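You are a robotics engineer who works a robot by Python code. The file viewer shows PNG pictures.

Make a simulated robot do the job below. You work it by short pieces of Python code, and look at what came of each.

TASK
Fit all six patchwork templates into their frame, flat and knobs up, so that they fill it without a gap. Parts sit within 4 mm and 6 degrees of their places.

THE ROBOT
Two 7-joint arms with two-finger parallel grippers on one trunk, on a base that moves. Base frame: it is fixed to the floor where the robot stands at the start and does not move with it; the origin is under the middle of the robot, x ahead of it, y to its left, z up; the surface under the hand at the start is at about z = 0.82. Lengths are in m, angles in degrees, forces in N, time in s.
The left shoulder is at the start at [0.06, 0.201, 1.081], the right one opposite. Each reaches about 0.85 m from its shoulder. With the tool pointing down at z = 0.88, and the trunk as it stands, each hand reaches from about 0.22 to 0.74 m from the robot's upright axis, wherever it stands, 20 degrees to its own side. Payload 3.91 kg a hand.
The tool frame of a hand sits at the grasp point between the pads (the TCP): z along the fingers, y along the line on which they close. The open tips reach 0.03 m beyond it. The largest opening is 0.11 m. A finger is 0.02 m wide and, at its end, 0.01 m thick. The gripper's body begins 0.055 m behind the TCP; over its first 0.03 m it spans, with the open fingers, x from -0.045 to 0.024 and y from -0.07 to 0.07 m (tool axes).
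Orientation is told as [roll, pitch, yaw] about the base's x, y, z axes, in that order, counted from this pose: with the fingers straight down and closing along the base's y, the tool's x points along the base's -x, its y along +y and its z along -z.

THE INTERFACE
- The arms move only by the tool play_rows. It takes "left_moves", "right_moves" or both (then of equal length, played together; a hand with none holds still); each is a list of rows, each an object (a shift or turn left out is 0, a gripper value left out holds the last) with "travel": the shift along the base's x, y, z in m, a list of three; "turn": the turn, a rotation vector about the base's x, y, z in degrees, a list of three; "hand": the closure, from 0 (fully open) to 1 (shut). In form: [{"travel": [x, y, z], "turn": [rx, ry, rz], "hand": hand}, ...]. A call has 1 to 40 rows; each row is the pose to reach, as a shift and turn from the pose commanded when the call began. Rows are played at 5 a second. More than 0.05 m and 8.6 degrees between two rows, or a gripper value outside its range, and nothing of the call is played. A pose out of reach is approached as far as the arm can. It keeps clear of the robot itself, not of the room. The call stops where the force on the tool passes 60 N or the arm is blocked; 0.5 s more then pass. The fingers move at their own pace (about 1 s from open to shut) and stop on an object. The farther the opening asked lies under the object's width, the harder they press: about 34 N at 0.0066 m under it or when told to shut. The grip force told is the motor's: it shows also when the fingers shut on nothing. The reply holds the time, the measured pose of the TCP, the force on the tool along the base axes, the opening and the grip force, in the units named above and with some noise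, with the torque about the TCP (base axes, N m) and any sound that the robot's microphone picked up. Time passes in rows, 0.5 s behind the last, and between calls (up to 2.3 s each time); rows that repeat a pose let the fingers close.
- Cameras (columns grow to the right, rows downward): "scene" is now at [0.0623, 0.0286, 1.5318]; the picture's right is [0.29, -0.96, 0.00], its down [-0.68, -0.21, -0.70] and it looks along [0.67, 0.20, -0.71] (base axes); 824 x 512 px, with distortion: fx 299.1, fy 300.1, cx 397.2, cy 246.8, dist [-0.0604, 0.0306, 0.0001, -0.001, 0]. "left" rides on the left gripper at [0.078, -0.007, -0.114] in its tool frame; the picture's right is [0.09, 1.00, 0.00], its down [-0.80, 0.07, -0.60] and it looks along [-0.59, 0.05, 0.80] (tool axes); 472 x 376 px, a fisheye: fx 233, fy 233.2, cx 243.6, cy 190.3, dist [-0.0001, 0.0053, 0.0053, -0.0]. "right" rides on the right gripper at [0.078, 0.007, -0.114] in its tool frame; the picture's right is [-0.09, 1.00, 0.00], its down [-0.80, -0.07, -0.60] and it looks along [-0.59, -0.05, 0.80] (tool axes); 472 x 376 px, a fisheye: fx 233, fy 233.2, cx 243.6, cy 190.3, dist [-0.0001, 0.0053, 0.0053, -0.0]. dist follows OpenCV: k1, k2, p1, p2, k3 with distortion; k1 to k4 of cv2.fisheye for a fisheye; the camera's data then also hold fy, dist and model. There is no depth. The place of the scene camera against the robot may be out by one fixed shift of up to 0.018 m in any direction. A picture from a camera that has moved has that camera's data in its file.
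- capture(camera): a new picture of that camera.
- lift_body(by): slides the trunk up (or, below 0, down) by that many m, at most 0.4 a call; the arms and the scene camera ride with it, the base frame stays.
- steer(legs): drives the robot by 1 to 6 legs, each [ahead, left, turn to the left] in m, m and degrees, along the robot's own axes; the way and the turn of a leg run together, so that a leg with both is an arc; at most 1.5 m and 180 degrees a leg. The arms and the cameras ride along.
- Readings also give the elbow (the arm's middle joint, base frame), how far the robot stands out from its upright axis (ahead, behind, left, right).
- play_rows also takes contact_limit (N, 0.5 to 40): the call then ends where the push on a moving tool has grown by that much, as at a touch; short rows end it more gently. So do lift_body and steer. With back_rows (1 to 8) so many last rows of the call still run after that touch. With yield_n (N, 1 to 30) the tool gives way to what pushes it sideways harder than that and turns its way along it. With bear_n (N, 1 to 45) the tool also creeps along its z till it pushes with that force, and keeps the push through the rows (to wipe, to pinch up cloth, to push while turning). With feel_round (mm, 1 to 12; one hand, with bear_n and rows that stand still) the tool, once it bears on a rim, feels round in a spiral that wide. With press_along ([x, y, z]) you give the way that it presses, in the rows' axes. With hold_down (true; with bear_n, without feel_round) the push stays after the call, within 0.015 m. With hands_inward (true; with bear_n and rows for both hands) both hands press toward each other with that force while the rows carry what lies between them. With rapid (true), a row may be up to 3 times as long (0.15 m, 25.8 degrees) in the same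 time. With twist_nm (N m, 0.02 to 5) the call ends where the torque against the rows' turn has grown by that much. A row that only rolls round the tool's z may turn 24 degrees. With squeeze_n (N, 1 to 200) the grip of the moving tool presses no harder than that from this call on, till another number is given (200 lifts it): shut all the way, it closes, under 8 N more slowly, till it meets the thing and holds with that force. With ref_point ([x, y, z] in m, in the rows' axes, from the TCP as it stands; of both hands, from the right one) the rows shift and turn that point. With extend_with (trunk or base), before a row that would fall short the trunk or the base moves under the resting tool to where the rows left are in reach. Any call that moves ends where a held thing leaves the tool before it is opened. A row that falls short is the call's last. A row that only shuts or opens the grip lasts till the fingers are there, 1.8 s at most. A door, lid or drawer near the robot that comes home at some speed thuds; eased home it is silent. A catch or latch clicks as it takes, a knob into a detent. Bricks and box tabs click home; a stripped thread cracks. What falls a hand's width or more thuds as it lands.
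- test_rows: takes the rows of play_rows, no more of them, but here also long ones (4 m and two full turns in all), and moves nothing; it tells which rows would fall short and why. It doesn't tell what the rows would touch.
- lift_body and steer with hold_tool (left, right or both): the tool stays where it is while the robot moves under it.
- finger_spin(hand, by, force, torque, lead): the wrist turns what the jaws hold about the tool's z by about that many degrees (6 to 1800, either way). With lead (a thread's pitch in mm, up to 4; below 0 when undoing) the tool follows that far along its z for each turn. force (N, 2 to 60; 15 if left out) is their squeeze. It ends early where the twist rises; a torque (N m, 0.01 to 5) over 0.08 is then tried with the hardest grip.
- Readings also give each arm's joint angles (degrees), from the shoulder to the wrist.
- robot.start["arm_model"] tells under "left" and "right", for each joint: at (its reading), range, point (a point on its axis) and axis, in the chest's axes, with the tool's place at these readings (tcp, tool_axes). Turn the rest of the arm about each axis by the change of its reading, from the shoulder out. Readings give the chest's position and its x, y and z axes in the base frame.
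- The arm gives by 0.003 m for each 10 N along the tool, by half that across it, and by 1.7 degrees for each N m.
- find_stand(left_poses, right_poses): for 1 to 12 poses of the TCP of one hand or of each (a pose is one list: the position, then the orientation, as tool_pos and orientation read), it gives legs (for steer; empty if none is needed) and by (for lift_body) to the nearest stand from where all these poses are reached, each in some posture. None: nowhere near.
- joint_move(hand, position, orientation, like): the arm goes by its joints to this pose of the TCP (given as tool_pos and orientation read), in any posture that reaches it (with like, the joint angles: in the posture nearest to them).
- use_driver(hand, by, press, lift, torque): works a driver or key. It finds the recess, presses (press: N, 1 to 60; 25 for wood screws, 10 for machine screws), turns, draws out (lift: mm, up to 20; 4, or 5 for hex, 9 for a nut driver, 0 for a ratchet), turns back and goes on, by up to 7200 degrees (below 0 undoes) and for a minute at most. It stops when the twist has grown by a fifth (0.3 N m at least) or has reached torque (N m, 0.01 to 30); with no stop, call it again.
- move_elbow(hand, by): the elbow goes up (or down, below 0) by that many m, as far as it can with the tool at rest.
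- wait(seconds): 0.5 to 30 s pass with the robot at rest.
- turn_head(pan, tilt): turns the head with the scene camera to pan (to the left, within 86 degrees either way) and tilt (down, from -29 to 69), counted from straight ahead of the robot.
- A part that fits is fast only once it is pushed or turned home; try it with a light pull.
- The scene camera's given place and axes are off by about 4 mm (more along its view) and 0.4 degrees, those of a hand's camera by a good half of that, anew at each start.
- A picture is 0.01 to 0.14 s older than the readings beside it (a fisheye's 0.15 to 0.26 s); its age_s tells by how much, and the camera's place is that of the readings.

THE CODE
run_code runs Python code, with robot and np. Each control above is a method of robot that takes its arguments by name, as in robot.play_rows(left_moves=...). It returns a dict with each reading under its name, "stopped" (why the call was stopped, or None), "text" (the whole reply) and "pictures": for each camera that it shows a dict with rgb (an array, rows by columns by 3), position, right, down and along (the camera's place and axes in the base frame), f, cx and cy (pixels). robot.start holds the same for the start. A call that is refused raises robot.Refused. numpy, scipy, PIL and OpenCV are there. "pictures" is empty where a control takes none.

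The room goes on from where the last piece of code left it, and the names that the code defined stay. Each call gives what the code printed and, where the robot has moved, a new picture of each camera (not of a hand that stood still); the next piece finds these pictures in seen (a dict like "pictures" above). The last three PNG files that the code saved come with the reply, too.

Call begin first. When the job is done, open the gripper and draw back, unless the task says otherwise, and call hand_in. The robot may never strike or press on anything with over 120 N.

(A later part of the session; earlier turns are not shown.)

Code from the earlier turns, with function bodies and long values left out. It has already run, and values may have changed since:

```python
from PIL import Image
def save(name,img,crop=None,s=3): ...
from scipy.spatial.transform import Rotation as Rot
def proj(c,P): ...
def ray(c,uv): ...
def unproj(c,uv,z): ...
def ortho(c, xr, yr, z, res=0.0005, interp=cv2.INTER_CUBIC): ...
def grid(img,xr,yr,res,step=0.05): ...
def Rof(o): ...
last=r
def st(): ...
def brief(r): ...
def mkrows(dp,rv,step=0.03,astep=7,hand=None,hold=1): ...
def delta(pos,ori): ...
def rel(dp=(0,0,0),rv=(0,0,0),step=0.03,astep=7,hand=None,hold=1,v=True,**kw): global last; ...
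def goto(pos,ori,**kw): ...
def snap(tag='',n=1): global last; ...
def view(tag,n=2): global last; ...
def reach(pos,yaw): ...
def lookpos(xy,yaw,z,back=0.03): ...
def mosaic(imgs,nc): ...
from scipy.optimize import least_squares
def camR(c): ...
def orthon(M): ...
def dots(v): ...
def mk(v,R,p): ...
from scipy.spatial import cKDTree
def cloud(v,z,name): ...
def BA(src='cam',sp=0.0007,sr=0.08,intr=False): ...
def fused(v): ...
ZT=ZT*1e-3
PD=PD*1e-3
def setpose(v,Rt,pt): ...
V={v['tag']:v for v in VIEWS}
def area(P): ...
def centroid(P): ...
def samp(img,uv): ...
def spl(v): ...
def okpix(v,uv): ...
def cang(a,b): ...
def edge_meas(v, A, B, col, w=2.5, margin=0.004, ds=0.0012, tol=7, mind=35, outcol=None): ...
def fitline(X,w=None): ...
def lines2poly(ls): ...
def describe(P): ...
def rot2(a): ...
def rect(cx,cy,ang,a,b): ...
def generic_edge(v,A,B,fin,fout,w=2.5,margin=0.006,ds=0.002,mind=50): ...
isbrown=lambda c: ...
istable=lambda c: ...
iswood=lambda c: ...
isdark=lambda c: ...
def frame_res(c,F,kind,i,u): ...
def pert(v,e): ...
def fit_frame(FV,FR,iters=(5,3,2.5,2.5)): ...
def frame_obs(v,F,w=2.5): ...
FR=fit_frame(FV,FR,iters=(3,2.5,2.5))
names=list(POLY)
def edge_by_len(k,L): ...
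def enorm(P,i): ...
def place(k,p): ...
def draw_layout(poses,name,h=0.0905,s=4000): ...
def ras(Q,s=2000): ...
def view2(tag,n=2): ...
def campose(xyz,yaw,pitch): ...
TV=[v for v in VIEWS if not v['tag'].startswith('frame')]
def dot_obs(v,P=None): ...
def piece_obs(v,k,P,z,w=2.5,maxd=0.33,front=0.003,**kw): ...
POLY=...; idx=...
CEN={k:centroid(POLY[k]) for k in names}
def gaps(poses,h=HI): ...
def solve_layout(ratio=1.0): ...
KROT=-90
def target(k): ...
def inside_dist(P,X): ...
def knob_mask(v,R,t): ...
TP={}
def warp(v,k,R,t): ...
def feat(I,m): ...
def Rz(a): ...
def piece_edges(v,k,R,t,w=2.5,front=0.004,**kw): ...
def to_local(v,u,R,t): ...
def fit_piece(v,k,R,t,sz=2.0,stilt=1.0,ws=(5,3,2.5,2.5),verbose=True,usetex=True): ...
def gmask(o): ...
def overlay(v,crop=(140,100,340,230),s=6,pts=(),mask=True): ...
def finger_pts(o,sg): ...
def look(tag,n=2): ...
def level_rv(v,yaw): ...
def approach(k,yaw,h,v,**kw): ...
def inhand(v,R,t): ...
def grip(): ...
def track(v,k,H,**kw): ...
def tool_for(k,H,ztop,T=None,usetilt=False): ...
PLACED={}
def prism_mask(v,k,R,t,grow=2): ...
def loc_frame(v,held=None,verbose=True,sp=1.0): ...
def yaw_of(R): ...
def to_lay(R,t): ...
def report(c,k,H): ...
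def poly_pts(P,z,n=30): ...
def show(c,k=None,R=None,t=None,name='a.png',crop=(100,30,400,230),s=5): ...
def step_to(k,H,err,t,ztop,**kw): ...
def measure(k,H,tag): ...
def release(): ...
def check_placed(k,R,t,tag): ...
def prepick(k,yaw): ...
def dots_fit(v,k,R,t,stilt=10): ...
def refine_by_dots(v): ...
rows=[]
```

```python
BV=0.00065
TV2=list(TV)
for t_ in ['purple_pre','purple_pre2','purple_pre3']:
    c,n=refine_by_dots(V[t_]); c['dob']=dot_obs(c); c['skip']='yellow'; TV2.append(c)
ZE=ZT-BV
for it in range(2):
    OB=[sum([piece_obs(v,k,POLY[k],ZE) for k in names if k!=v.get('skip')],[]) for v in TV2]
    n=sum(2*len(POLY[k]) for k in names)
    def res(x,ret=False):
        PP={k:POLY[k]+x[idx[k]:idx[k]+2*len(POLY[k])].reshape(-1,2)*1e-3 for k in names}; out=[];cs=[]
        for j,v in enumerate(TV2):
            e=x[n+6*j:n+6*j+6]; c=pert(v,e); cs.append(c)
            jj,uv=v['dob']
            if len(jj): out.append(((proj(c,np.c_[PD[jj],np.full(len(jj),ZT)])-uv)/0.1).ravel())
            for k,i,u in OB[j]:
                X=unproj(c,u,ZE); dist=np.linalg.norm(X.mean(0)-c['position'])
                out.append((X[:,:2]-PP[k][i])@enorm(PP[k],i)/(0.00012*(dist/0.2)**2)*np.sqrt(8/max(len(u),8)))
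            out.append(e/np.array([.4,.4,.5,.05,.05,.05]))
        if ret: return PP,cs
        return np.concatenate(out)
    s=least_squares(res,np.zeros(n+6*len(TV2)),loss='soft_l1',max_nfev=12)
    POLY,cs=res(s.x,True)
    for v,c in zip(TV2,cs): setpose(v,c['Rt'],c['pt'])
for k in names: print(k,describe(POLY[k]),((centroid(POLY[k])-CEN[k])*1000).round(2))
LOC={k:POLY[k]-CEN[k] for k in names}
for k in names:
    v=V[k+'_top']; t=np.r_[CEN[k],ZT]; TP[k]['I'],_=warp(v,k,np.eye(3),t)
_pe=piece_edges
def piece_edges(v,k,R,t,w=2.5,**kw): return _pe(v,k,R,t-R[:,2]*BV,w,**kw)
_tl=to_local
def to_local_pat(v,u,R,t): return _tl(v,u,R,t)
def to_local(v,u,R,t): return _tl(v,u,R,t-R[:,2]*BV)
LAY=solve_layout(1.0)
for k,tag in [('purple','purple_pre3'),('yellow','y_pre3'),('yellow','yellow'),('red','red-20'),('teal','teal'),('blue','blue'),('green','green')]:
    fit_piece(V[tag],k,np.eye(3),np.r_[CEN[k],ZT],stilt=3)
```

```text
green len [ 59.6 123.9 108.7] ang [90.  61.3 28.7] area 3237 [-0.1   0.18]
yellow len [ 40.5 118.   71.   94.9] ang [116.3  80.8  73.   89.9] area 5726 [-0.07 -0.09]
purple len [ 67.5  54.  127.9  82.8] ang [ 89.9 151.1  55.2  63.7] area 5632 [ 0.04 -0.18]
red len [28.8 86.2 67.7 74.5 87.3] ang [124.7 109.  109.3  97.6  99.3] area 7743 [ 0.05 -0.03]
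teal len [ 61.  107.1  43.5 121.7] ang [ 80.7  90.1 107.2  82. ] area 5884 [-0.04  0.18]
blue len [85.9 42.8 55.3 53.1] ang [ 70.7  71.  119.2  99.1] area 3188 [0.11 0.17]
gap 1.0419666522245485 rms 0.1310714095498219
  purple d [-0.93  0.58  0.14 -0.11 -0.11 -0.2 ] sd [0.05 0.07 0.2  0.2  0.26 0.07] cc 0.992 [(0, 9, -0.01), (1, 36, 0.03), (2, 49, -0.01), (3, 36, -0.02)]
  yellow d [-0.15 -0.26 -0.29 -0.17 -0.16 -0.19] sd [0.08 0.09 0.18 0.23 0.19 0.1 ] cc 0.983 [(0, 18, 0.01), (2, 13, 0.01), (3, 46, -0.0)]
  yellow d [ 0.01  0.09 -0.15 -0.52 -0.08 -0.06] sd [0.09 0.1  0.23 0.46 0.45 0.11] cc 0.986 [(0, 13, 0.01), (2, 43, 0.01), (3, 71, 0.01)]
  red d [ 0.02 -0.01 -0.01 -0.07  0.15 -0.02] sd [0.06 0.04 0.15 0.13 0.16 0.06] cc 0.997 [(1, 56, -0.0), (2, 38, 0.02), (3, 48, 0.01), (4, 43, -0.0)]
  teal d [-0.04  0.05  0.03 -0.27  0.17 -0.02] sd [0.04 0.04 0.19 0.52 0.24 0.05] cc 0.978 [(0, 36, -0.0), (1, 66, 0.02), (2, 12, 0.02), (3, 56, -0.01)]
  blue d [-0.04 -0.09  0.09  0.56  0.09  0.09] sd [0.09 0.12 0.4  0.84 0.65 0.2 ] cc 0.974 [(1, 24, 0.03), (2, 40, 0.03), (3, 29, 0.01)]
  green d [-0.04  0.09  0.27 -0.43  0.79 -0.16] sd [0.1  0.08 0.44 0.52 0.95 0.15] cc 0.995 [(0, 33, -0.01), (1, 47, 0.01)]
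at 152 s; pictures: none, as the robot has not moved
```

```python
v=V['purple_pre3']; R,t=fit_piece(v,'purple',np.eye(3),np.r_[CEN['purple'],ZT],stilt=0.3); H=inhand(v,R,t)
def grip_lift(k,H):
    grip()
    assert 0.012<last['right_opening']<0.017
    rel([0,0,0.012],step=0.004,hold=0,v=False); rel([0,0,0.055],step=0.015)
    v=look(k+'_up'); return track(v,k,H)
def carry(k,H,off=(0,0),via=None):
    p,o=tool_for(k,H,0.838+0.06); p[:2]+=off
    if via is not None: goto(np.r_[(st()[0][:2]+p[:2])/2,0.94],via,step=0.025,astep=6,hold=0,v=False)
    goto(p,o,step=0.025,astep=6,v=False)
    p,o=tool_for(k,H,0.838+0.022); p[:2]+=off; goto(p,o,step=0.01)
    v=look(k+'_over'); H2=track(v,k,H)
    c=loc_frame(v,(k,H)); err,R,t=report(c,k,H); show(c,k,R,t)
    return c,err,R,t
c=loc_frame(V['y_done']); R,t=PLACED['yellow']; PLACED['yellow']=fit_piece(c,'yellow',R,t,sz=0.3,stilt=0.05)
print(gaps({'yellow':to_lay(*PLACED['yellow'])}),PLACED['yellow'][1])
H=grip_lift('purple',H)
c,err,R,t=carry('purple',H)
```

```text
purple d [-0.93  0.58  0.1  -0.07 -0.06 -0.2 ] sd [0.05 0.07 0.17 0.17 0.2  0.07] cc 0.992 [(0, 9, -0.01), (1, 36, 0.03), (2, 49, 0.0), (3, 36, -0.03)]
  in hand: pos [-2.700e-01 -2.000e-02  3.477e+01] rot z,y,x [-101.14    0.2    -0.22]
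  cam corr [-0.51  0.21  0.2  -0.04 -0.15 -0.07] sd [0.21 0.14 0.08] [('o', 0, 88, -0.07), ('f', 0, 30, 0.02), ('o', 1, 31, 0.05), ('o', 2, 35, -0.05), ('o', 3, 80, 0.02), ('f', 3, 48, -0.03)]
  yellow d [ 0.06  0.06  0.24 -0.02 -0.01  0.02] sd [0.06 0.07 0.15 0.05 0.05 0.06] cc 0.979 [(0, 23, 0.06), (2, 18, 0.07), (3, 60, -0.06)]
({('yellow', 2): array([0.86586552, 0.82279976]), ('yellow', 3): array([0.72207554, 0.74886539])}, {}) [0.80375211 0.02731073 0.83948407]
t 156.0 pos [0.6972, 0.2683, 0.8699] ori [-0.1, 0.1, 101.0] F [0.3, 0.9, 2.0] M [0.03, 0.0, -0.01] open 0.0147 g 18.6 q [32.6, 30.7, -17.2, 98.3, -8.1, 37.6, -82.2] stop None
    ["right joints allow a turn about the tool's z of: [310.0, -120.0]"]
t 158.2 pos [0.6967, 0.2676, 0.9362] ori [-0.1, 0.1, 100.9] F [-0.5, 0.7, -0.1] M [-0.01, 0.01, 0.0] open 0.0147 g 17.8 q [29.2, 22.3, -17.8, 97.3, -10.1, 47.4, -80.5] stop None
    ["right joints allow a turn about the tool's z of: [310.0, -100.0]"]
  purple d [ 0.05  0.49 -0.59  0.15 -0.22  0.03] sd [0.06 0.07 0.23 0.22 0.57 0.08] cc 0.993 [(0, 21, -0.01), (1, 38, 0.03), (2, 60, -0.02), (3, 11, -0.0)]
  in hand: pos [-0.74 -0.16 35.36] rot z,y,x [-1.0111e+02  1.0000e-01 -4.7000e-01]
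t 163.4 pos [0.7075, -0.005, 0.8979] ori [0.0, 0.0, 100.0] F [-0.1, 0.0, -0.3] M [-0.03, -0.06, 0.03] open 0.0147 g 18.7 q [67.4, 26.4, -19.9, 88.7, 9.2, 46.6, -129.6] stop None
    ["right joints allow a turn about the tool's z of: [340.0, -90.0]"]
  purple d [ 0.06 -0.3   0.94 -0.19  0.58 -0.04] sd [0.06 0.11 0.32 0.48 0.86 0.11] cc 0.992 [(0, 21, 0.03), (2, 57, -0.02)]
  in hand: pos [-0.43 -0.16 34.42] rot z,y,x [-101.15    0.18    0.13]
  cam corr [ 0.24 -0.18  0.17 -0.01  0.01  0.02] sd [0.11 0.17 0.13] [('o', 0, 44, -0.01), ('o', 1, 78, -0.01), ('o', 3, 86, 0.01), ('f', 3, 35, -0.02)]
  top z 0.8618 tilt [-0.45  0.06] to go mm [-0.05  0.68] deg 0.24
  gaps {3: [2.0, 1.4], 0: [1.1, 0.7]} {('purple', 'yellow'): [0.7, 1.0]}
at 164 s; pictures: scene, right, a.png
```

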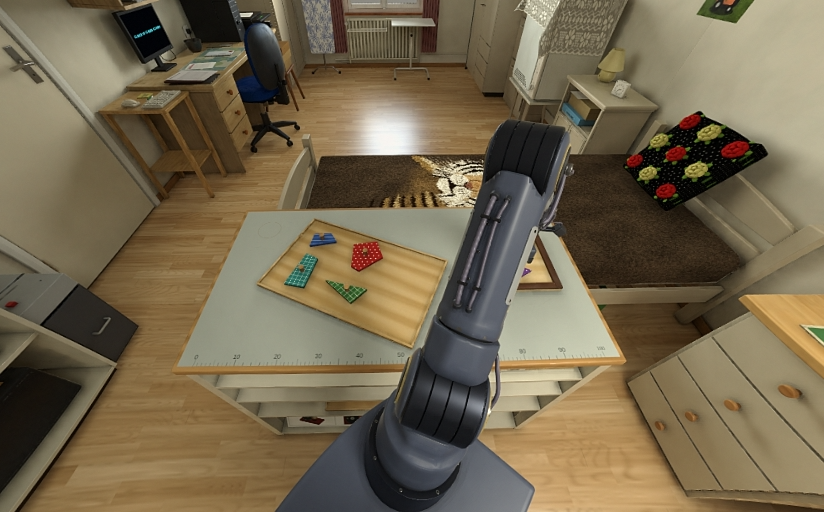

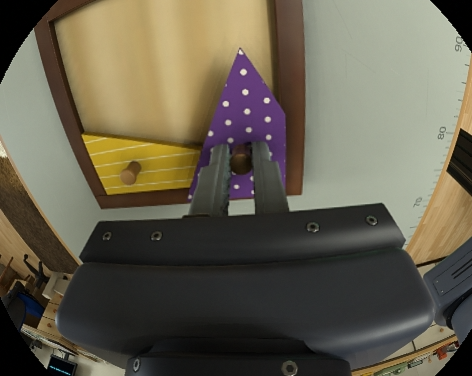

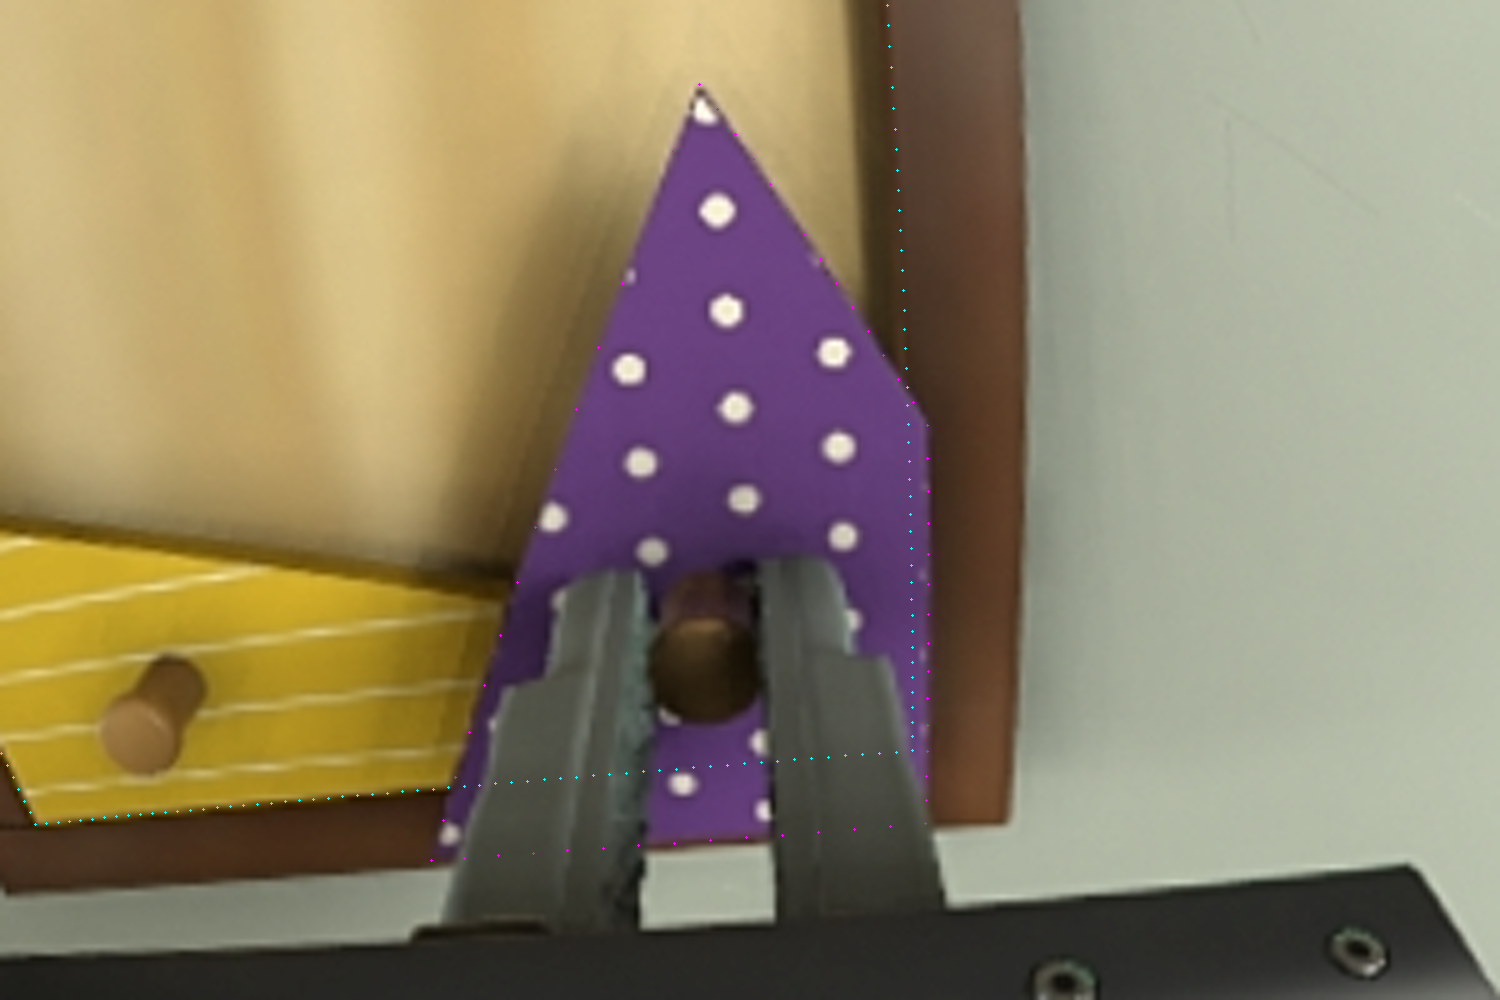

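```python
LAY=solve_layout(0.55)
def offw(o): return rot2(FR['ang'])@np.array(o)*1e-3   # frame axes -> world
def align(k,H,ztop,off,err,t,tol=0.35,n=3,tag='al',lim=3.5,step=0.002,atol=0.3):
    for i in range(n):
        e=err.copy(); e[:2]+=off
        if i>0:
            if np.abs(e[:2]).max()*1000<tol and abs(e[2])<atol and abs(t[2]-ztop)<0.001: break
            e*=0.8
        if abs(e[2])<0.15: e[2]=0
        rel(np.r_[e[:2],ztop-t[2]],[0,0,e[2]],step=step,contact_limit=lim,v=False)
        stopped=last['stopped']
        v=look(k+tag); c=loc_frame(v,(k,H),verbose=False); err,R,t=report(c,k,H)
        print('   left',((err[:2]+off)*1000).round(2),'F',last['right_force'])
        if stopped: break
    return c,err,R,t
Hp=(H[0],np.array([-0.0005,-0.00016,0.0348])); H=Hp
err,R,t=report(c,'purple',H)
off=offw([0.9,-4])
c,err,R,t=align('purple',H,0.849,off,err,t,tol=0.5,step=0.004)
track(c,'purple',H); show(c,'purple',R,t)
```

```text
gap 1.390070526365659 rms 0.13290583486160398
  top z 0.8624 tilt [-0.45  0.06] to go mm [-0.37  1.15] deg 0.21
  gaps {3: [2.2, 1.7], 0: [1.1, 0.7]} {('purple', 'yellow'): [0.6, 0.9]}
  top z 0.8500 tilt [-0.36  0.05] to go mm [-1.49  3.18] deg 0.20
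  gaps {3: [4.4, 3.9], 0: [1.8, 1.4]} {('purple', 'yellow'): [-1.0, -0.8]}
   left [ 0.11 -0.59] F [-0.2, 0.4, 0.3]
  top z 0.8484 tilt [-0.39  0.01] to go mm [-1.4   4.63] deg -0.29
  gaps {3: [5.4, 5.6], 0: [1.1, 1.3]} {('purple', 'yellow'): [-0.8, -0.9]}
   left [0.2  0.85] F [-0.3, 0.3, 0.4]
  top z 0.8486 tilt [-0.38  0.03] to go mm [-2.03  3.37] deg -0.32
  gaps {3: [4.3, 4.5], 0: [1.9, 2.2]} {('purple', 'yellow'): [-1.0, -1.1]}
   left [-0.43 -0.4 ] F [0.2, 0.5, 0.4]
  purple d [-0.    0.09 -0.12 -0.16  1.16  0.03] sd [0.06 0.11 0.26 0.22 0.71 0.1 ] cc 0.993 [(0, 21, 0.03), (2, 60, -0.02), (3, 12, -0.0)]
  in hand: pos [-0.59 -0.18 34.92] rot z,y,x [-1.0108e+02  4.0000e-02  7.0000e-01]
at 171 s; pictures: scene, right, a.png
```

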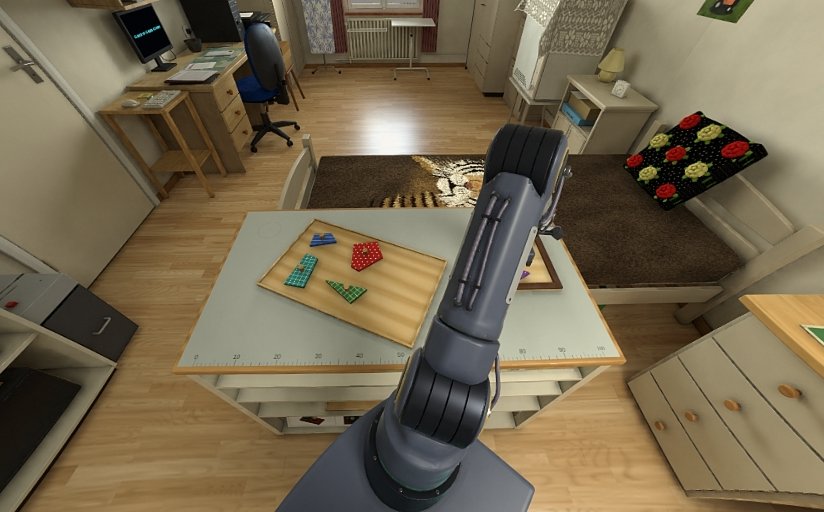

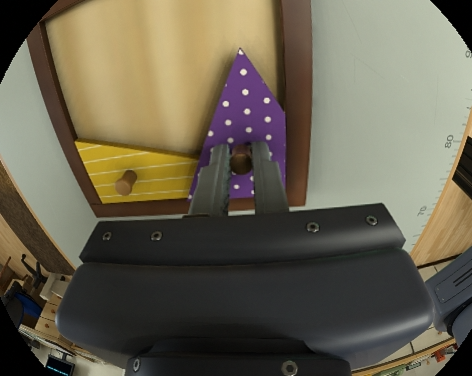

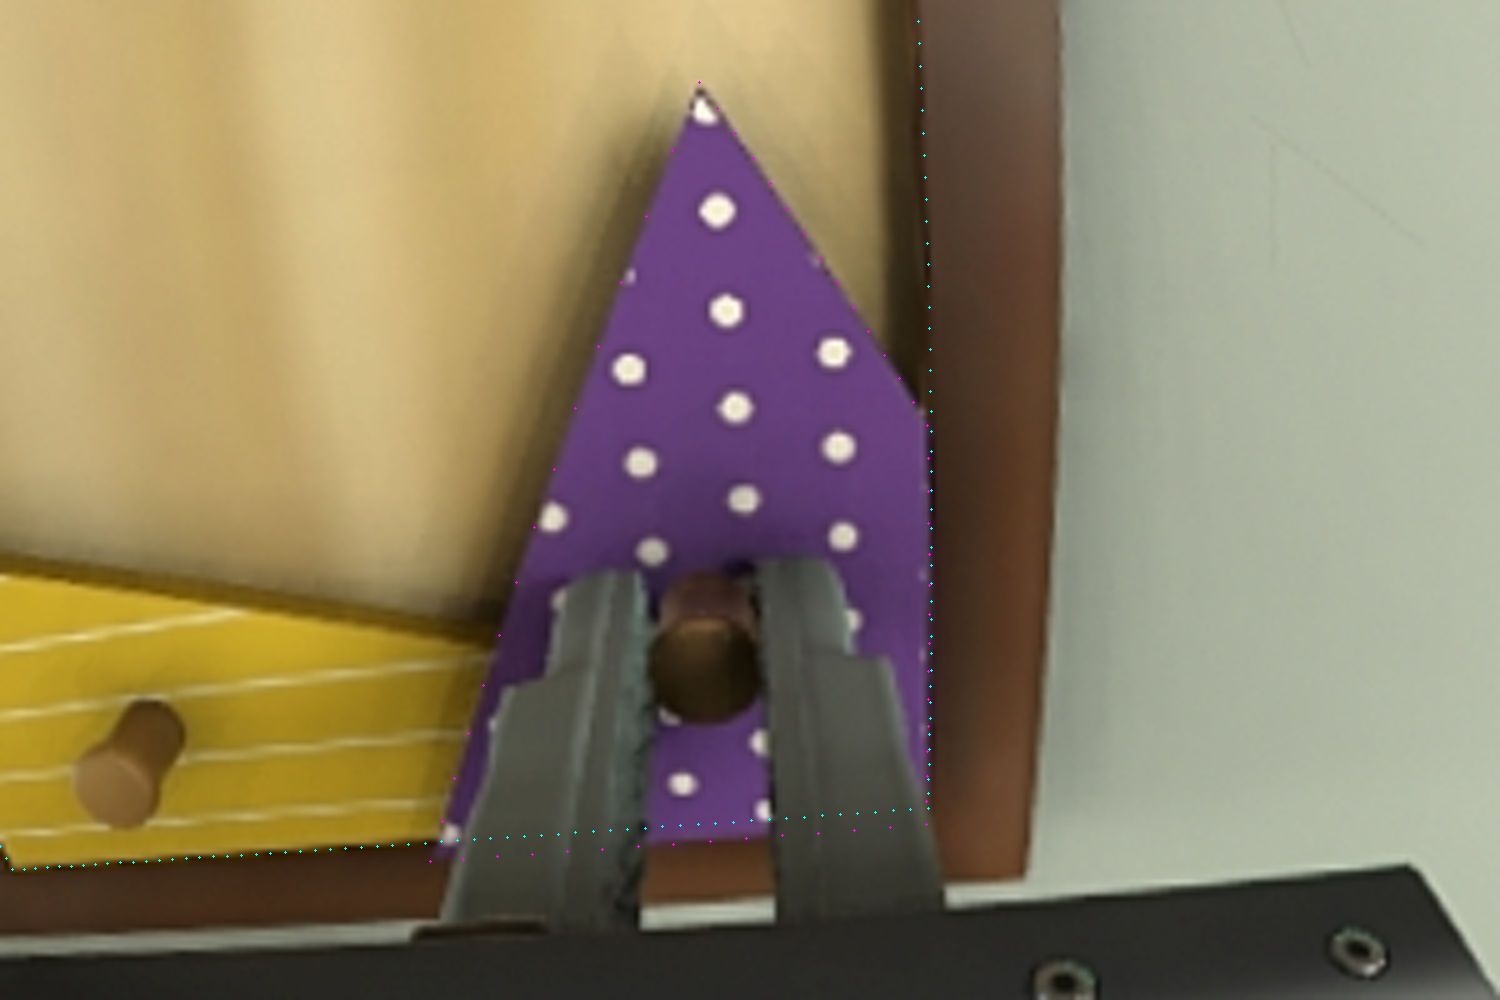

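```python
from scipy.optimize import linprog
def best_off(k,lim=3.0):
    ps={j:to_lay(*PLACED[j]) for j in PLACED if j!=k}
    def g(d):
        p=dict(ps); p[k]=LAY[k]+np.r_[d*1e-3,0]; gw,gp=gaps(p)
        return np.concatenate([b for a,b in gw.items() if a[0]==k]+[b for a,b in gp.items() if k in a])
    g0=g(np.zeros(2)); J=np.stack([g(np.eye(2)[i])-g0 for i in range(2)],1)
    s=linprog([0,0,-1],A_ub=np.c_[-J,np.ones(len(g0))],b_ub=g0,bounds=[(-lim,lim)]*2+[(None,None)])
    off=rot2(FR['ang']+KROT)@s.x[:2]*1e-3
    print('best offset',(off*1000).round(2),'min gap %.2f'%s.x[2]); return off
off=best_off('purple')
c,err,R,t=align('purple',H,0.849,off,err,t,n=1)
for i in range(4):
    v=look('w',1); c=loc_frame(v,('purple',H),verbose=False); err,R,t=report(c,'purple',H); print(last['right_joint angles'])
```

```text
best offset [ 0.43 -0.33] min gap 0.99
  top z 0.8494 tilt [-0.26  0.05] to go mm [-0.51 -0.19] deg 0.18
  gaps {3: [0.9, 0.4], 0: [1.4, 1.1]} {('purple', 'yellow'): [0.9, 1.1]}
   left [-0.08 -0.53] F [0.6, -0.2, -0.9]
  top z 0.8494 tilt [-0.26  0.04] to go mm [-0.51 -0.2 ] deg 0.19
  gaps {3: [0.9, 0.4], 0: [1.4, 1.1]} {('purple', 'yellow'): [0.9, 1.1]}
[67.7, 27.9, -19.5, 88.8, 9.6, 45.0, -129.7]
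  top z 0.8494 tilt [-0.26  0.05] to go mm [-0.53 -0.19] deg 0.20
  gaps {3: [0.9, 0.4], 0: [1.4, 1.1]} {('purple', 'yellow'): [0.8, 1.1]}
[67.7, 27.9, -19.5, 88.8, 9.6, 45.0, -129.7]
  top z 0.8494 tilt [-0.26  0.05] to go mm [-0.52 -0.2 ] deg 0.18
  gaps {3: [0.9, 0.4], 0: [1.4, 1.1]} {('purple', 'yellow'): [0.9, 1.1]}
[67.7, 27.9, -19.5, 88.8, 9.6, 45.0, -129.7]
  top z 0.8494 tilt [-0.26  0.04] to go mm [-0.49 -0.2 ] deg 0.19
  gaps {3: [0.9, 0.4], 0: [1.4, 1.1]} {('purple', 'yellow'): [0.9, 1.1]}
[67.7, 27.9, -19.5, 88.8, 9.6, 45.0, -129.7]
at 174 s; pictures: scene, right
```

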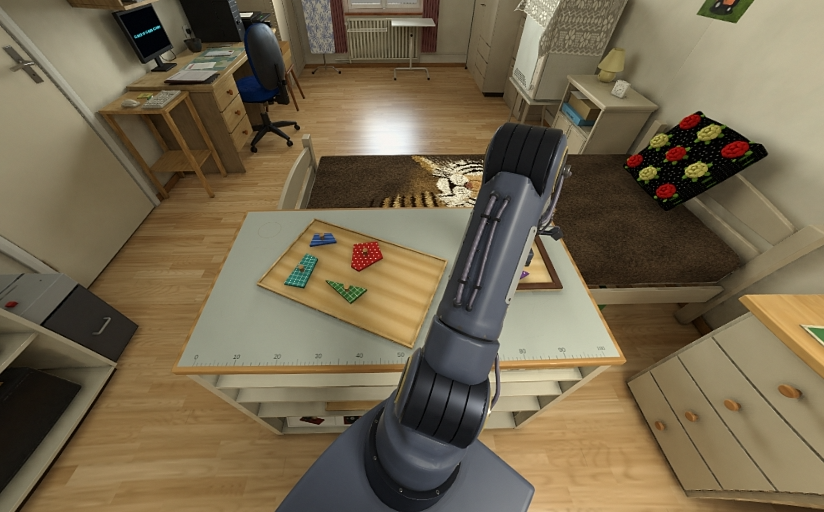

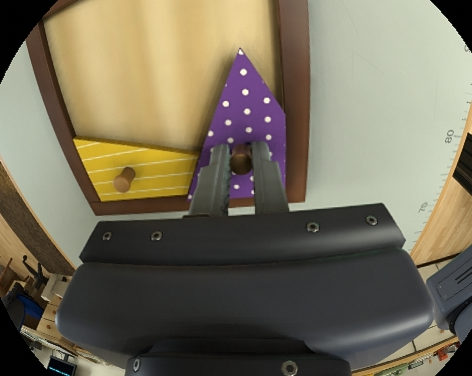

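```python
class Servo:
    def __init__(s,k,H):
        s.k=k;s.H=H;s.cmd=np.zeros(4);s.d=[]
    def obs(s,keep=True,v=None):
        v=look(s.k+'_s') if v is None else v
        s.c=loc_frame(v,(s.k,s.H),verbose=False); s.err,s.R,s.t=report(s.c,s.k,s.H)
        s.pos=np.r_[-s.err[:2]*1000,s.t[2]*1000,-s.err[2]]; s.F=np.array(last['right_force'])
        if keep and np.linalg.norm(s.F)<1.6: s.d.append(s.pos-s.cmd)
        print('   pos',s.pos.round(2),'F',s.F,'aim',s.aim().round(2))
    def aim(s): return s.cmd+np.mean(s.d[-4:],0)
    def move(s,off,z,step=0.001,lim=3.5,rot=0):
        d=np.r_[np.array(off)*1000,z*1000,rot]-s.aim()
        r=rel(d[:3]*1e-3,[0,0,d[3]],step=step,contact_limit=lim,v=False); s.stopped=r['stopped']
        if s.stopped:
            s.obs(keep=False); s.d=[s.pos-s.cmd]
        else:
            s.cmd+=d; s.obs()
        return not s.stopped
sv=Servo('purple',H); sv.d=[np.array([0.51,0.19,849.4,-0.18])+np.array(x)-[0.63,-0.44,862.8,0] for x in [(0.26,-0.56,863.4,-0.41),(0.08,-1.54,862.8,-0.08),(0.55,-0.96,862.4,0.18),(0.63,-0.44,862.8,0)]]
print(sv.aim())
ok=sv.move(off,0.8435)
track(sv.c,'purple',H); show(sv.c,'purple',sv.R,sv.t)
```

```text
[ 2.6000e-01 -2.4500e-01  8.4945e+02 -2.5750e-01]
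  top z 0.8443 tilt [-0.32  0.16] to go mm [-0.36  0.42] deg 0.23
  gaps {3: [1.5, 0.9], 0: [1.2, 0.8]} {('purple', 'yellow'): [0.8, 1.1]}
   pos [ 3.6000e-01 -4.2000e-01  8.4429e+02 -2.3000e-01] F [ 1.8 -1.7  1.5] aim [ 4.300e-01 -3.300e-01  8.435e+02  0.000e+00]
  purple d [-0.26  1.03 -0.09  3.02  1.94  0.18] sd [0.06 0.07 0.22 0.24 0.71 0.09] cc 0.993 [(0, 20, 0.03), (1, 37, -0.04), (2, 56, -0.02), (3, 12, -0.01)]
  in hand: pos [-1.56 -0.08 34.89] rot z,y,x [-100.9    -3.21    0.92]
at 177 s; pictures: scene, right, a.png
```

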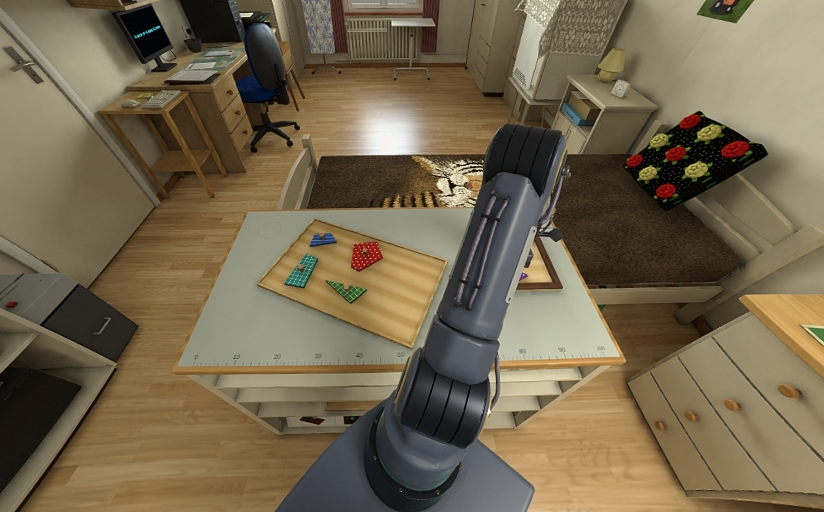

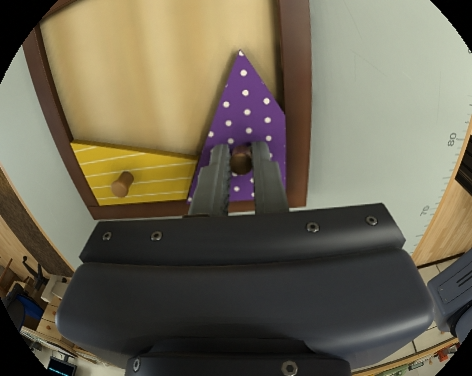

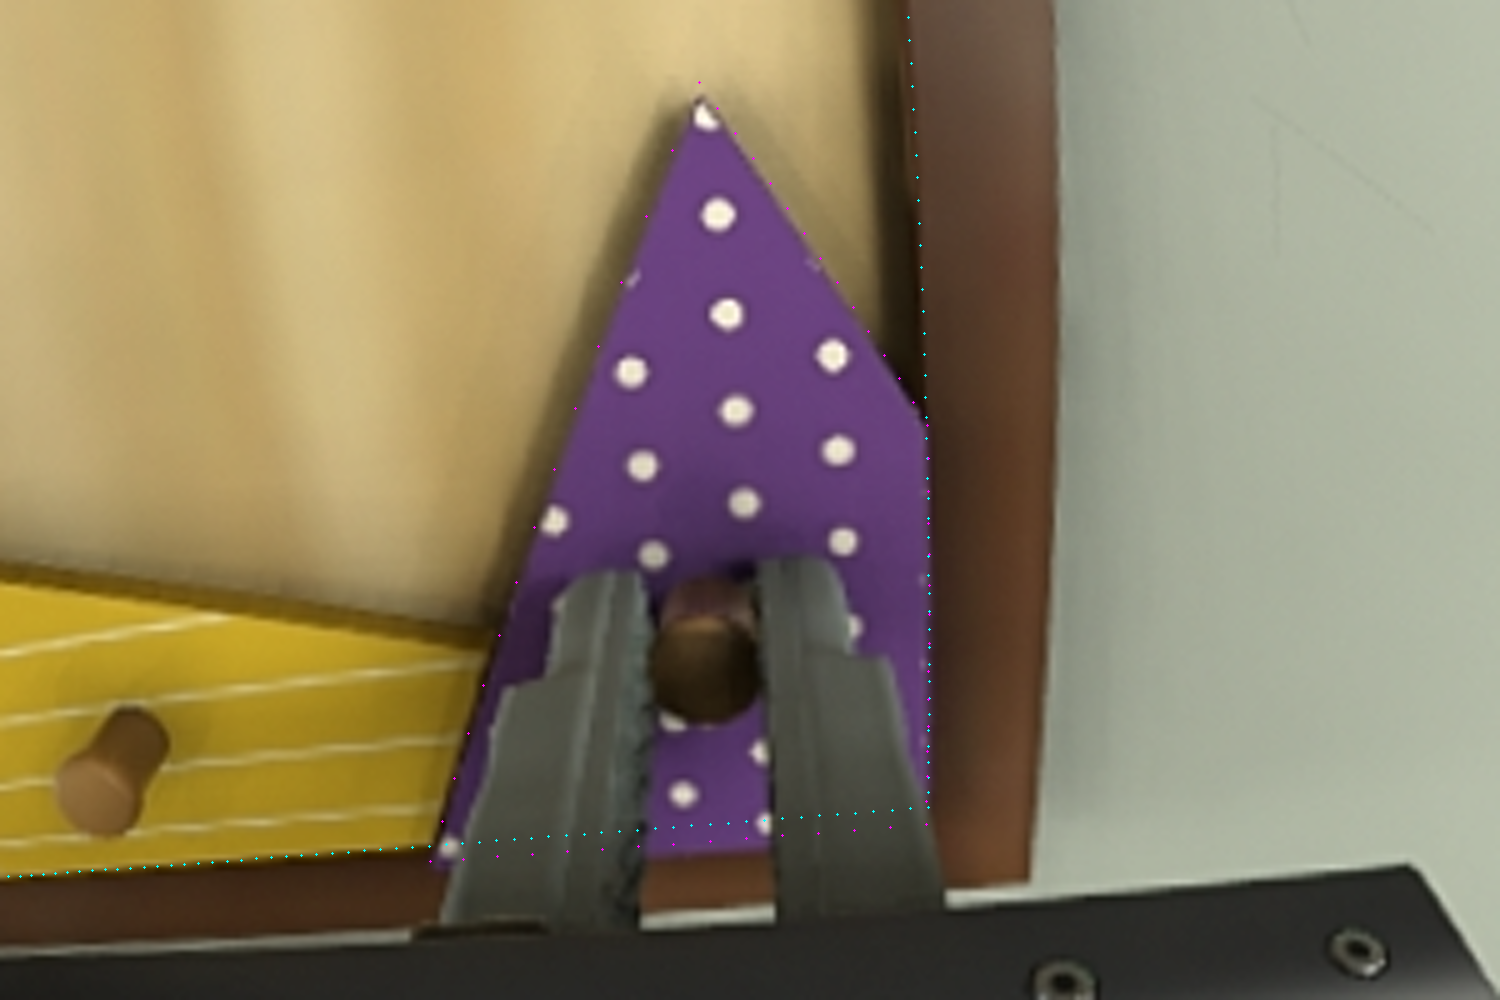

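```python
H2=track(sv.c,'purple',H,stilt=5)
c=loc_frame(V['purple_s'],('purple',H2)); err,R,t=report(c,'purple',H2)
def corners(k,R,t):
    for z in (-BV,-0.008):
        Q=np.c_[LOC[k],np.full(len(LOC[k]),z)]@R.T+t
        print('   ',np.c_[(Q[:,:2]-[FR['cx'],FR['cy']])@rot2(FR['ang'])*1000,Q[:,2]*1000].round(1).tolist())
corners('purple',R,t)
Ry,ty=fit_piece(c,'yellow',*PLACED['yellow'],sz=0.3,stilt=0.1); corners('yellow',Ry,ty); corners('yellow',*PLACED['yellow'])
show(c,'purple',R,t,crop=(150,110,320,215),s=9)
```

```text
purple d [-0.25  1.04 -0.21  3.12  2.38  0.2 ] sd [0.06 0.07 0.22 0.24 0.73 0.09] cc 0.993 [(0, 20, 0.02), (1, 37, -0.03), (2, 55, -0.01), (3, 12, -0.0)]
  in hand: pos [-1.57 -0.09 35.  ] rot z,y,x [-100.87   -3.39    1.34]
  cam corr [-0.54 -0.09  0.49 -0.04 -0.    0.05] sd [0.21 0.99 0.14] [('o', 1, 77, -0.01), ('o', 3, 79, 0.02), ('f', 3, 14, -0.01)]
  top z 0.8441 tilt [ 2.06 -2.96] to go mm [-0.1  -0.62] deg 0.04
  gaps {3: [0.3, -0.0], 0: [1.0, 0.8]} {('purple', 'yellow'): [1.5, 1.7]}
    [[-89.5, 90.5, 846.7], [-89.7, 23.1, 842.8], [-63.8, -24.1, 839.4], [-6.7, 90.2, 844.5]]
    [[-89.7, 90.9, 839.3], [-89.9, 23.5, 835.5], [-64.0, -23.7, 832.1], [-6.9, 90.6, 837.1]]
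  yellow d [-0.02  0.5  -0.43 -0.   -0.01  0.1 ] sd [0.26 0.22 0.27 0.08 0.1  0.09] cc 0.969 [(2, 45, 0.02), (3, 58, -0.0)]
    [[-5.2, 90.2, 838.3], [-23.0, 53.8, 838.4], [89.8, 19.4, 838.5], [89.7, 90.4, 838.4]]
    [[-5.2, 90.2, 831.0], [-23.0, 53.8, 831.0], [89.8, 19.4, 831.1], [89.7, 90.3, 831.1]]
    [[-5.2, 89.8, 838.8], [-23.1, 53.4, 838.8], [89.6, 18.8, 838.9], [89.7, 89.8, 838.8]]
    [[-5.2, 89.7, 831.4], [-23.1, 53.4, 831.5], [89.6, 18.8, 831.5], [89.7, 89.8, 831.5]]
at 177 s; pictures: a.png
```

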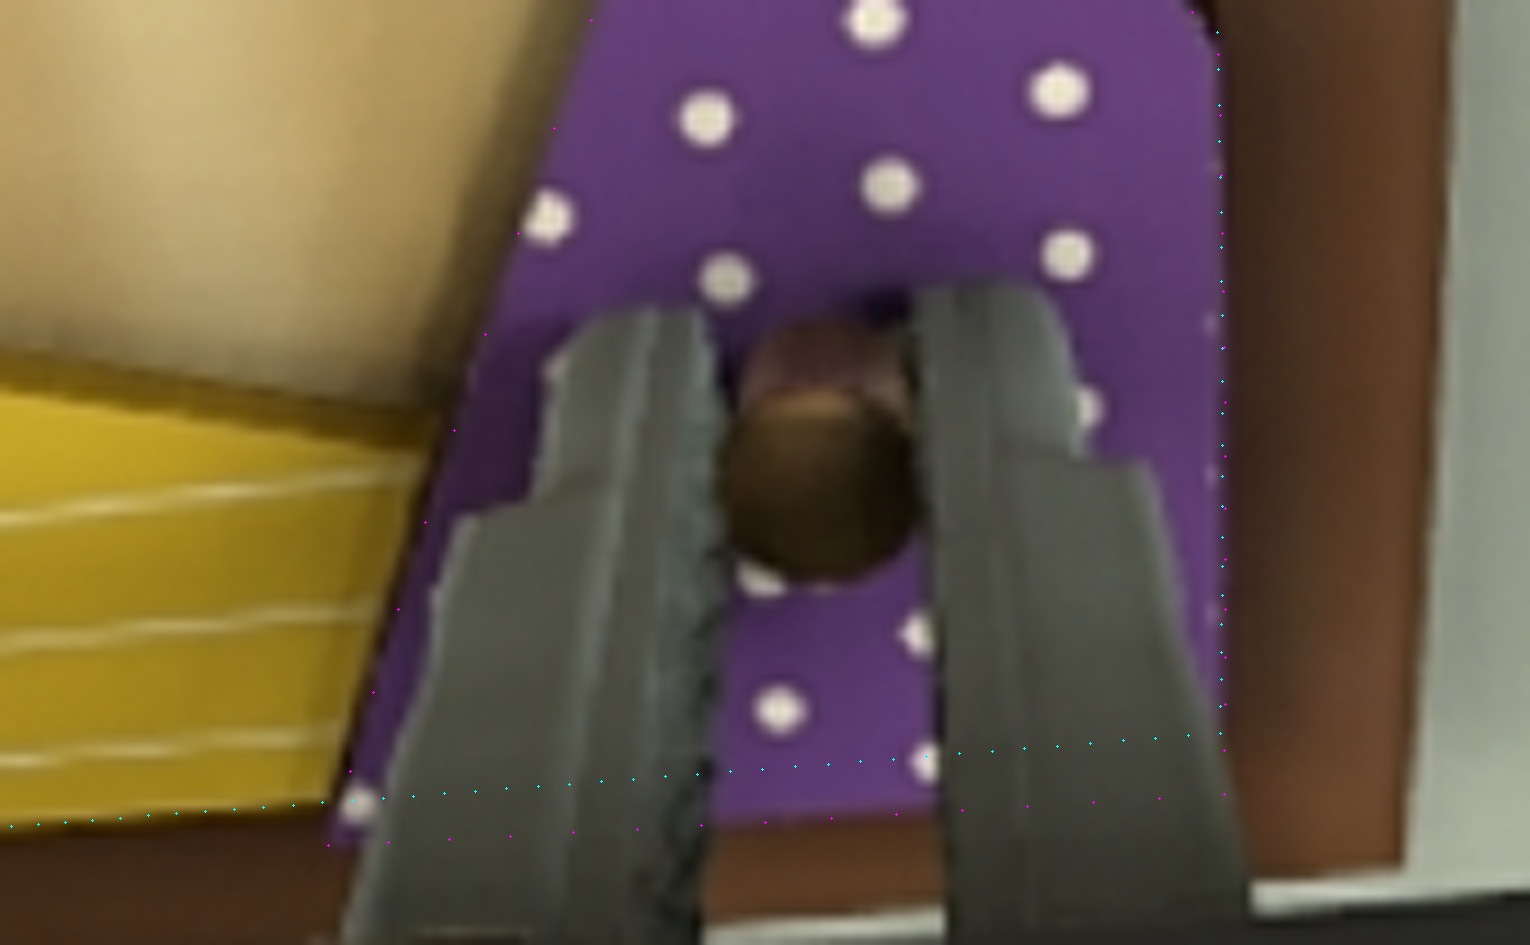

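```python
rel([0,-0.0005,0.014],step=0.003)
v=look('p_lift'); H=track(v,'purple',H2,stilt=5)
c=loc_frame(v,('purple',H)); err,R,t=report(c,'purple',H)
o=offw([14,-55])
rel(np.r_[err[:2]+o,0],step=0.012,v=False)
v=look('p_mid'); c=loc_frame(v,('purple',H)); err,R,t=report(c,'purple',H); corners('purple',R,t)
```

```text
t 178.2 pos [0.7096, -0.0044, 0.8929] ori [0.3, -0.1, 100.0] F [0.3, -0.1, -0.8] M [0.02, 0.03, 0.01] open 0.0147 g 18.0 q [67.6, 27.0, -19.6, 88.6, 9.1, 46.1, -129.5] stop None
    ["right joints allow a turn about the tool's z of: [340.0, -90.0]"]
  purple d [ 0.07 -0.12  0.32  0.15  0.51 -0.  ] sd [0.08 0.07 0.29 0.59 1.11 0.1 ] cc 0.993 [(0, 20, 0.03), (1, 36, -0.04), (2, 55, -0.01)]
  in hand: pos [-1.44 -0.14 34.68] rot z,y,x [-100.87   -3.62    1.81]
  cam corr [-0.4   0.15  0.01 -0.03 -0.    0.03] sd [0.11 0.17 0.14] [('o', 0, 26, 0.03), ('o', 1, 80, 0.01), ('o', 3, 85, -0.0)]
  top z 0.8577 tilt [ 2.68 -3.21] to go mm [-0.7  -0.12] deg 0.02
  gaps {3: [0.9, 0.6], 0: [1.5, 1.3]} {('purple', 'yellow'): [0.8, 1.0]}
  cam corr [-0.23  0.22  0.58 -0.06 -0.02 -0.01] sd [0.13 0.12 0.13] [('o', 1, 76, 0.0), ('o', 2, 80, -0.01), ('o', 3, 80, -0.01)]
  top z 0.8585 tilt [ 2.55 -3.22] to go mm [-22.75  51.46] deg 0.06
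  gaps {3: [55.6, 55.3], 0: [13.9, 13.7]} {('purple', 'yellow'): [-34.7, -34.6]}
    [[-76.5, 35.2, 861.6], [-76.8, -32.2, 857.3], [-50.9, -79.4, 853.4], [6.2, 34.9, 858.7]]
    [[-76.8, 35.6, 854.2], [-77.0, -31.7, 850.0], [-51.2, -79.0, 846.1], [6.0, 35.4, 851.4]]
at 182 s; pictures: scene, right
```

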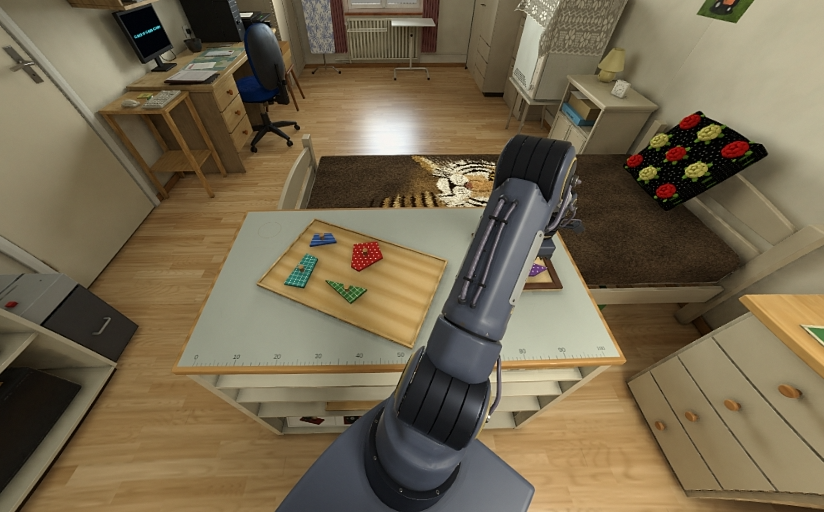

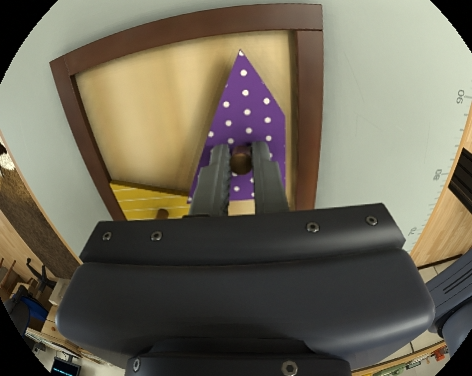

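```python
rel([0,0,0.8445-t[2]],step=0.003,contact_limit=3.5)
rel([0,0,-0.0065],step=0.0007,contact_limit=4)
v=look('p_down'); H=track(v,'purple',H,stilt=5); c=loc_frame(v,('purple',H)); err,R,t=report(c,'purple',H); corners('purple',R,t); brief(last)
```

```text
t 183.0 pos [0.731, -0.0559, 0.8789] ori [0.2, -0.1, 99.9] F [-0.3, 0.7, 0.2] M [0.04, 0.01, 0.03] open 0.0147 g 19.0 q [74.9, 33.6, -18.0, 77.4, 12.0, 50.8, -134.9] stop None
    ["right joints allow a turn about the tool's z of: [340.0, -70.0]"]
t 185.7 pos [0.7328, -0.0559, 0.8728] ori [0.2, -0.1, 99.9] F [0.5, 0.0, 0.9] M [0.01, 0.01, 0.06] open 0.0147 g 18.7 q [75.1, 34.2, -17.8, 77.5, 12.1, 50.1, -135.1] stop stopped in row 11 (right hand): the force on the tool changed by as much as was asked; the commanded pose now lies on the row's line, as far along as the tool got
    ["right joints allow a turn about the tool's z of: [340.0, -70.0]", "stopped in row 11 (right hand): the force on the tool changed by as much as was asked; the commanded pose now lies on the row's line, as far along as the tool got"]
  purple d [ 0.27 -0.86 -0.27 -3.35 -3.3  -0.25] sd [0.06 0.07 0.25 0.23 0.66 0.09] cc 0.992 [(0, 20, -0.02), (1, 28, 0.04), (2, 61, -0.03), (3, 12, 0.02)]
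  in hand: pos [-0.55 -0.25 34.95] rot z,y,x [-101.16    0.25   -0.87]
  cam corr [-1.41  0.43  1.12 -0.05 -0.02  0.01] sd [0.11 0.11 0.12] [('o', 1, 69, 0.0), ('o', 2, 67, 0.01), ('o', 3, 72, 0.01)]
  top z 0.8390 tilt [-0.71  0.12] to go mm [-23.25  51.76] deg 0.30
  gaps {3: [56.2, 55.5], 0: [14.5, 14.1]} {('purple', 'yellow'): [-35.7, -35.4]}
    [[-76.0, 35.0, 837.8], [-76.4, -32.5, 838.1], [-50.7, -80.0, 838.6], [6.9, 34.3, 838.8]]
    [[-75.9, 34.9, 830.5], [-76.3, -32.6, 830.8], [-50.6, -80.0, 831.3], [7.0, 34.2, 831.5]]
t 186.7 pos [0.7329, -0.0559, 0.8728] ori [0.2, -0.1, 99.9] F [-0.5, -0.4, -0.4] M [0.01, -0.01, 0.0] open 0.0147 g 18.4 q [75.1, 34.2, -17.8, 77.4, 12.1, 50.1, -135.1] stop None
at 187 s; pictures: scene, right
```

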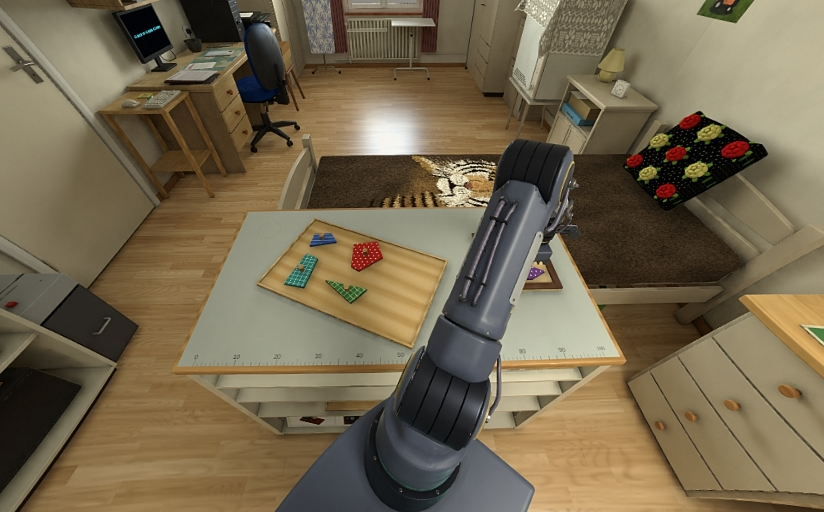

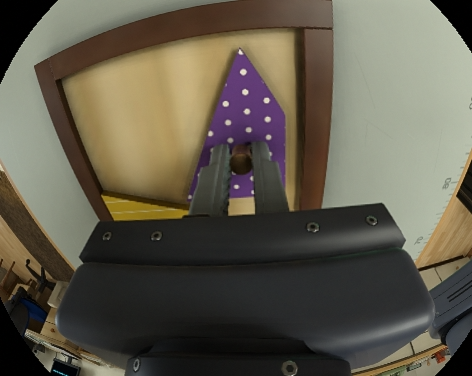

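```python
rel([0,0,0.002],v=False)
rel(np.r_[offw([-11,0]),0],[0,0,0.3],step=0.003,contact_limit=3,v=False)
for i in range(1):
    rel(np.r_[offw([-5,0]),0],step=0.0004,contact_limit=2)
    v=look('p_touch'); H2=track(v,'purple',H,stilt=0.5); c=loc_frame(v,('purple',H2)); err,R,t=report(c,'purple',H2); corners('purple',R,t); brief(last)
show(c,'purple',R,t,crop=(200,20,340,215),s=6)
```

```text
t 191.4 pos [0.716, -0.0592, 0.8754] ori [0.1, -0.1, 99.9] F [1.0, 0.3, -0.6] M [0.06, -0.03, -0.02] open 0.0147 g 19.0 q [76.0, 32.5, -17.6, 80.4, 12.2, 48.7, -136.4] stop stopped in row 12 (right hand): the force on the tool changed by as much as was asked; the commanded pose now lies on the row's line, as far along as the tool got
    ["right joints allow a turn about the tool's z of: [340.0, -80.0]", "stopped in row 12 (right hand): the force on the tool changed by as much as was asked; the commanded pose now lies on the row's line, as far along as the tool got"]
  purple d [-0.02 -0.09  0.13 -0.28 -0.07  0.19] sd [0.05 0.07 0.21 0.21 0.4  0.09] cc 0.992 [(0, 21, 0.0), (1, 28, 0.03), (2, 60, -0.01), (3, 12, 0.0)]
  in hand: pos [-0.47 -0.21 34.82] rot z,y,x [-100.97    0.53   -0.88]
  cam corr [ 0.79  0.74  0.21 -0.04 -0.02  0.05] sd [0.11 0.11 0.15] [('o', 1, 67, 0.01), ('o', 2, 76, 0.01), ('o', 3, 74, 0.0)]
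  top z 0.8412 tilt [-0.86  0.4 ] to go mm [-9.75 54.74] deg 0.11
  gaps {3: [56.6, 56.1], 0: [0.6, 0.3]} {('purple', 'yellow'): [-23.3, -23.1]}
    [[-89.9, 34.4, 839.7], [-90.2, -33.1, 840.3], [-64.2, -80.5, 841.1], [-7.1, 33.9, 840.8]]
    [[-89.8, 34.3, 832.3], [-90.1, -33.2, 833.0], [-64.2, -80.6, 833.8], [-7.0, 33.9, 833.5]]
t 192.4 pos [0.7161, -0.0593, 0.8755] ori [0.1, -0.1, 99.9] F [1.0, 0.6, -0.1] M [0.05, -0.04, 0.02] open 0.0147 g 18.0 q [75.9, 32.5, -17.6, 80.4, 12.2, 48.7, -136.4] stop None
at 192 s; pictures: scene, right, a.png
```

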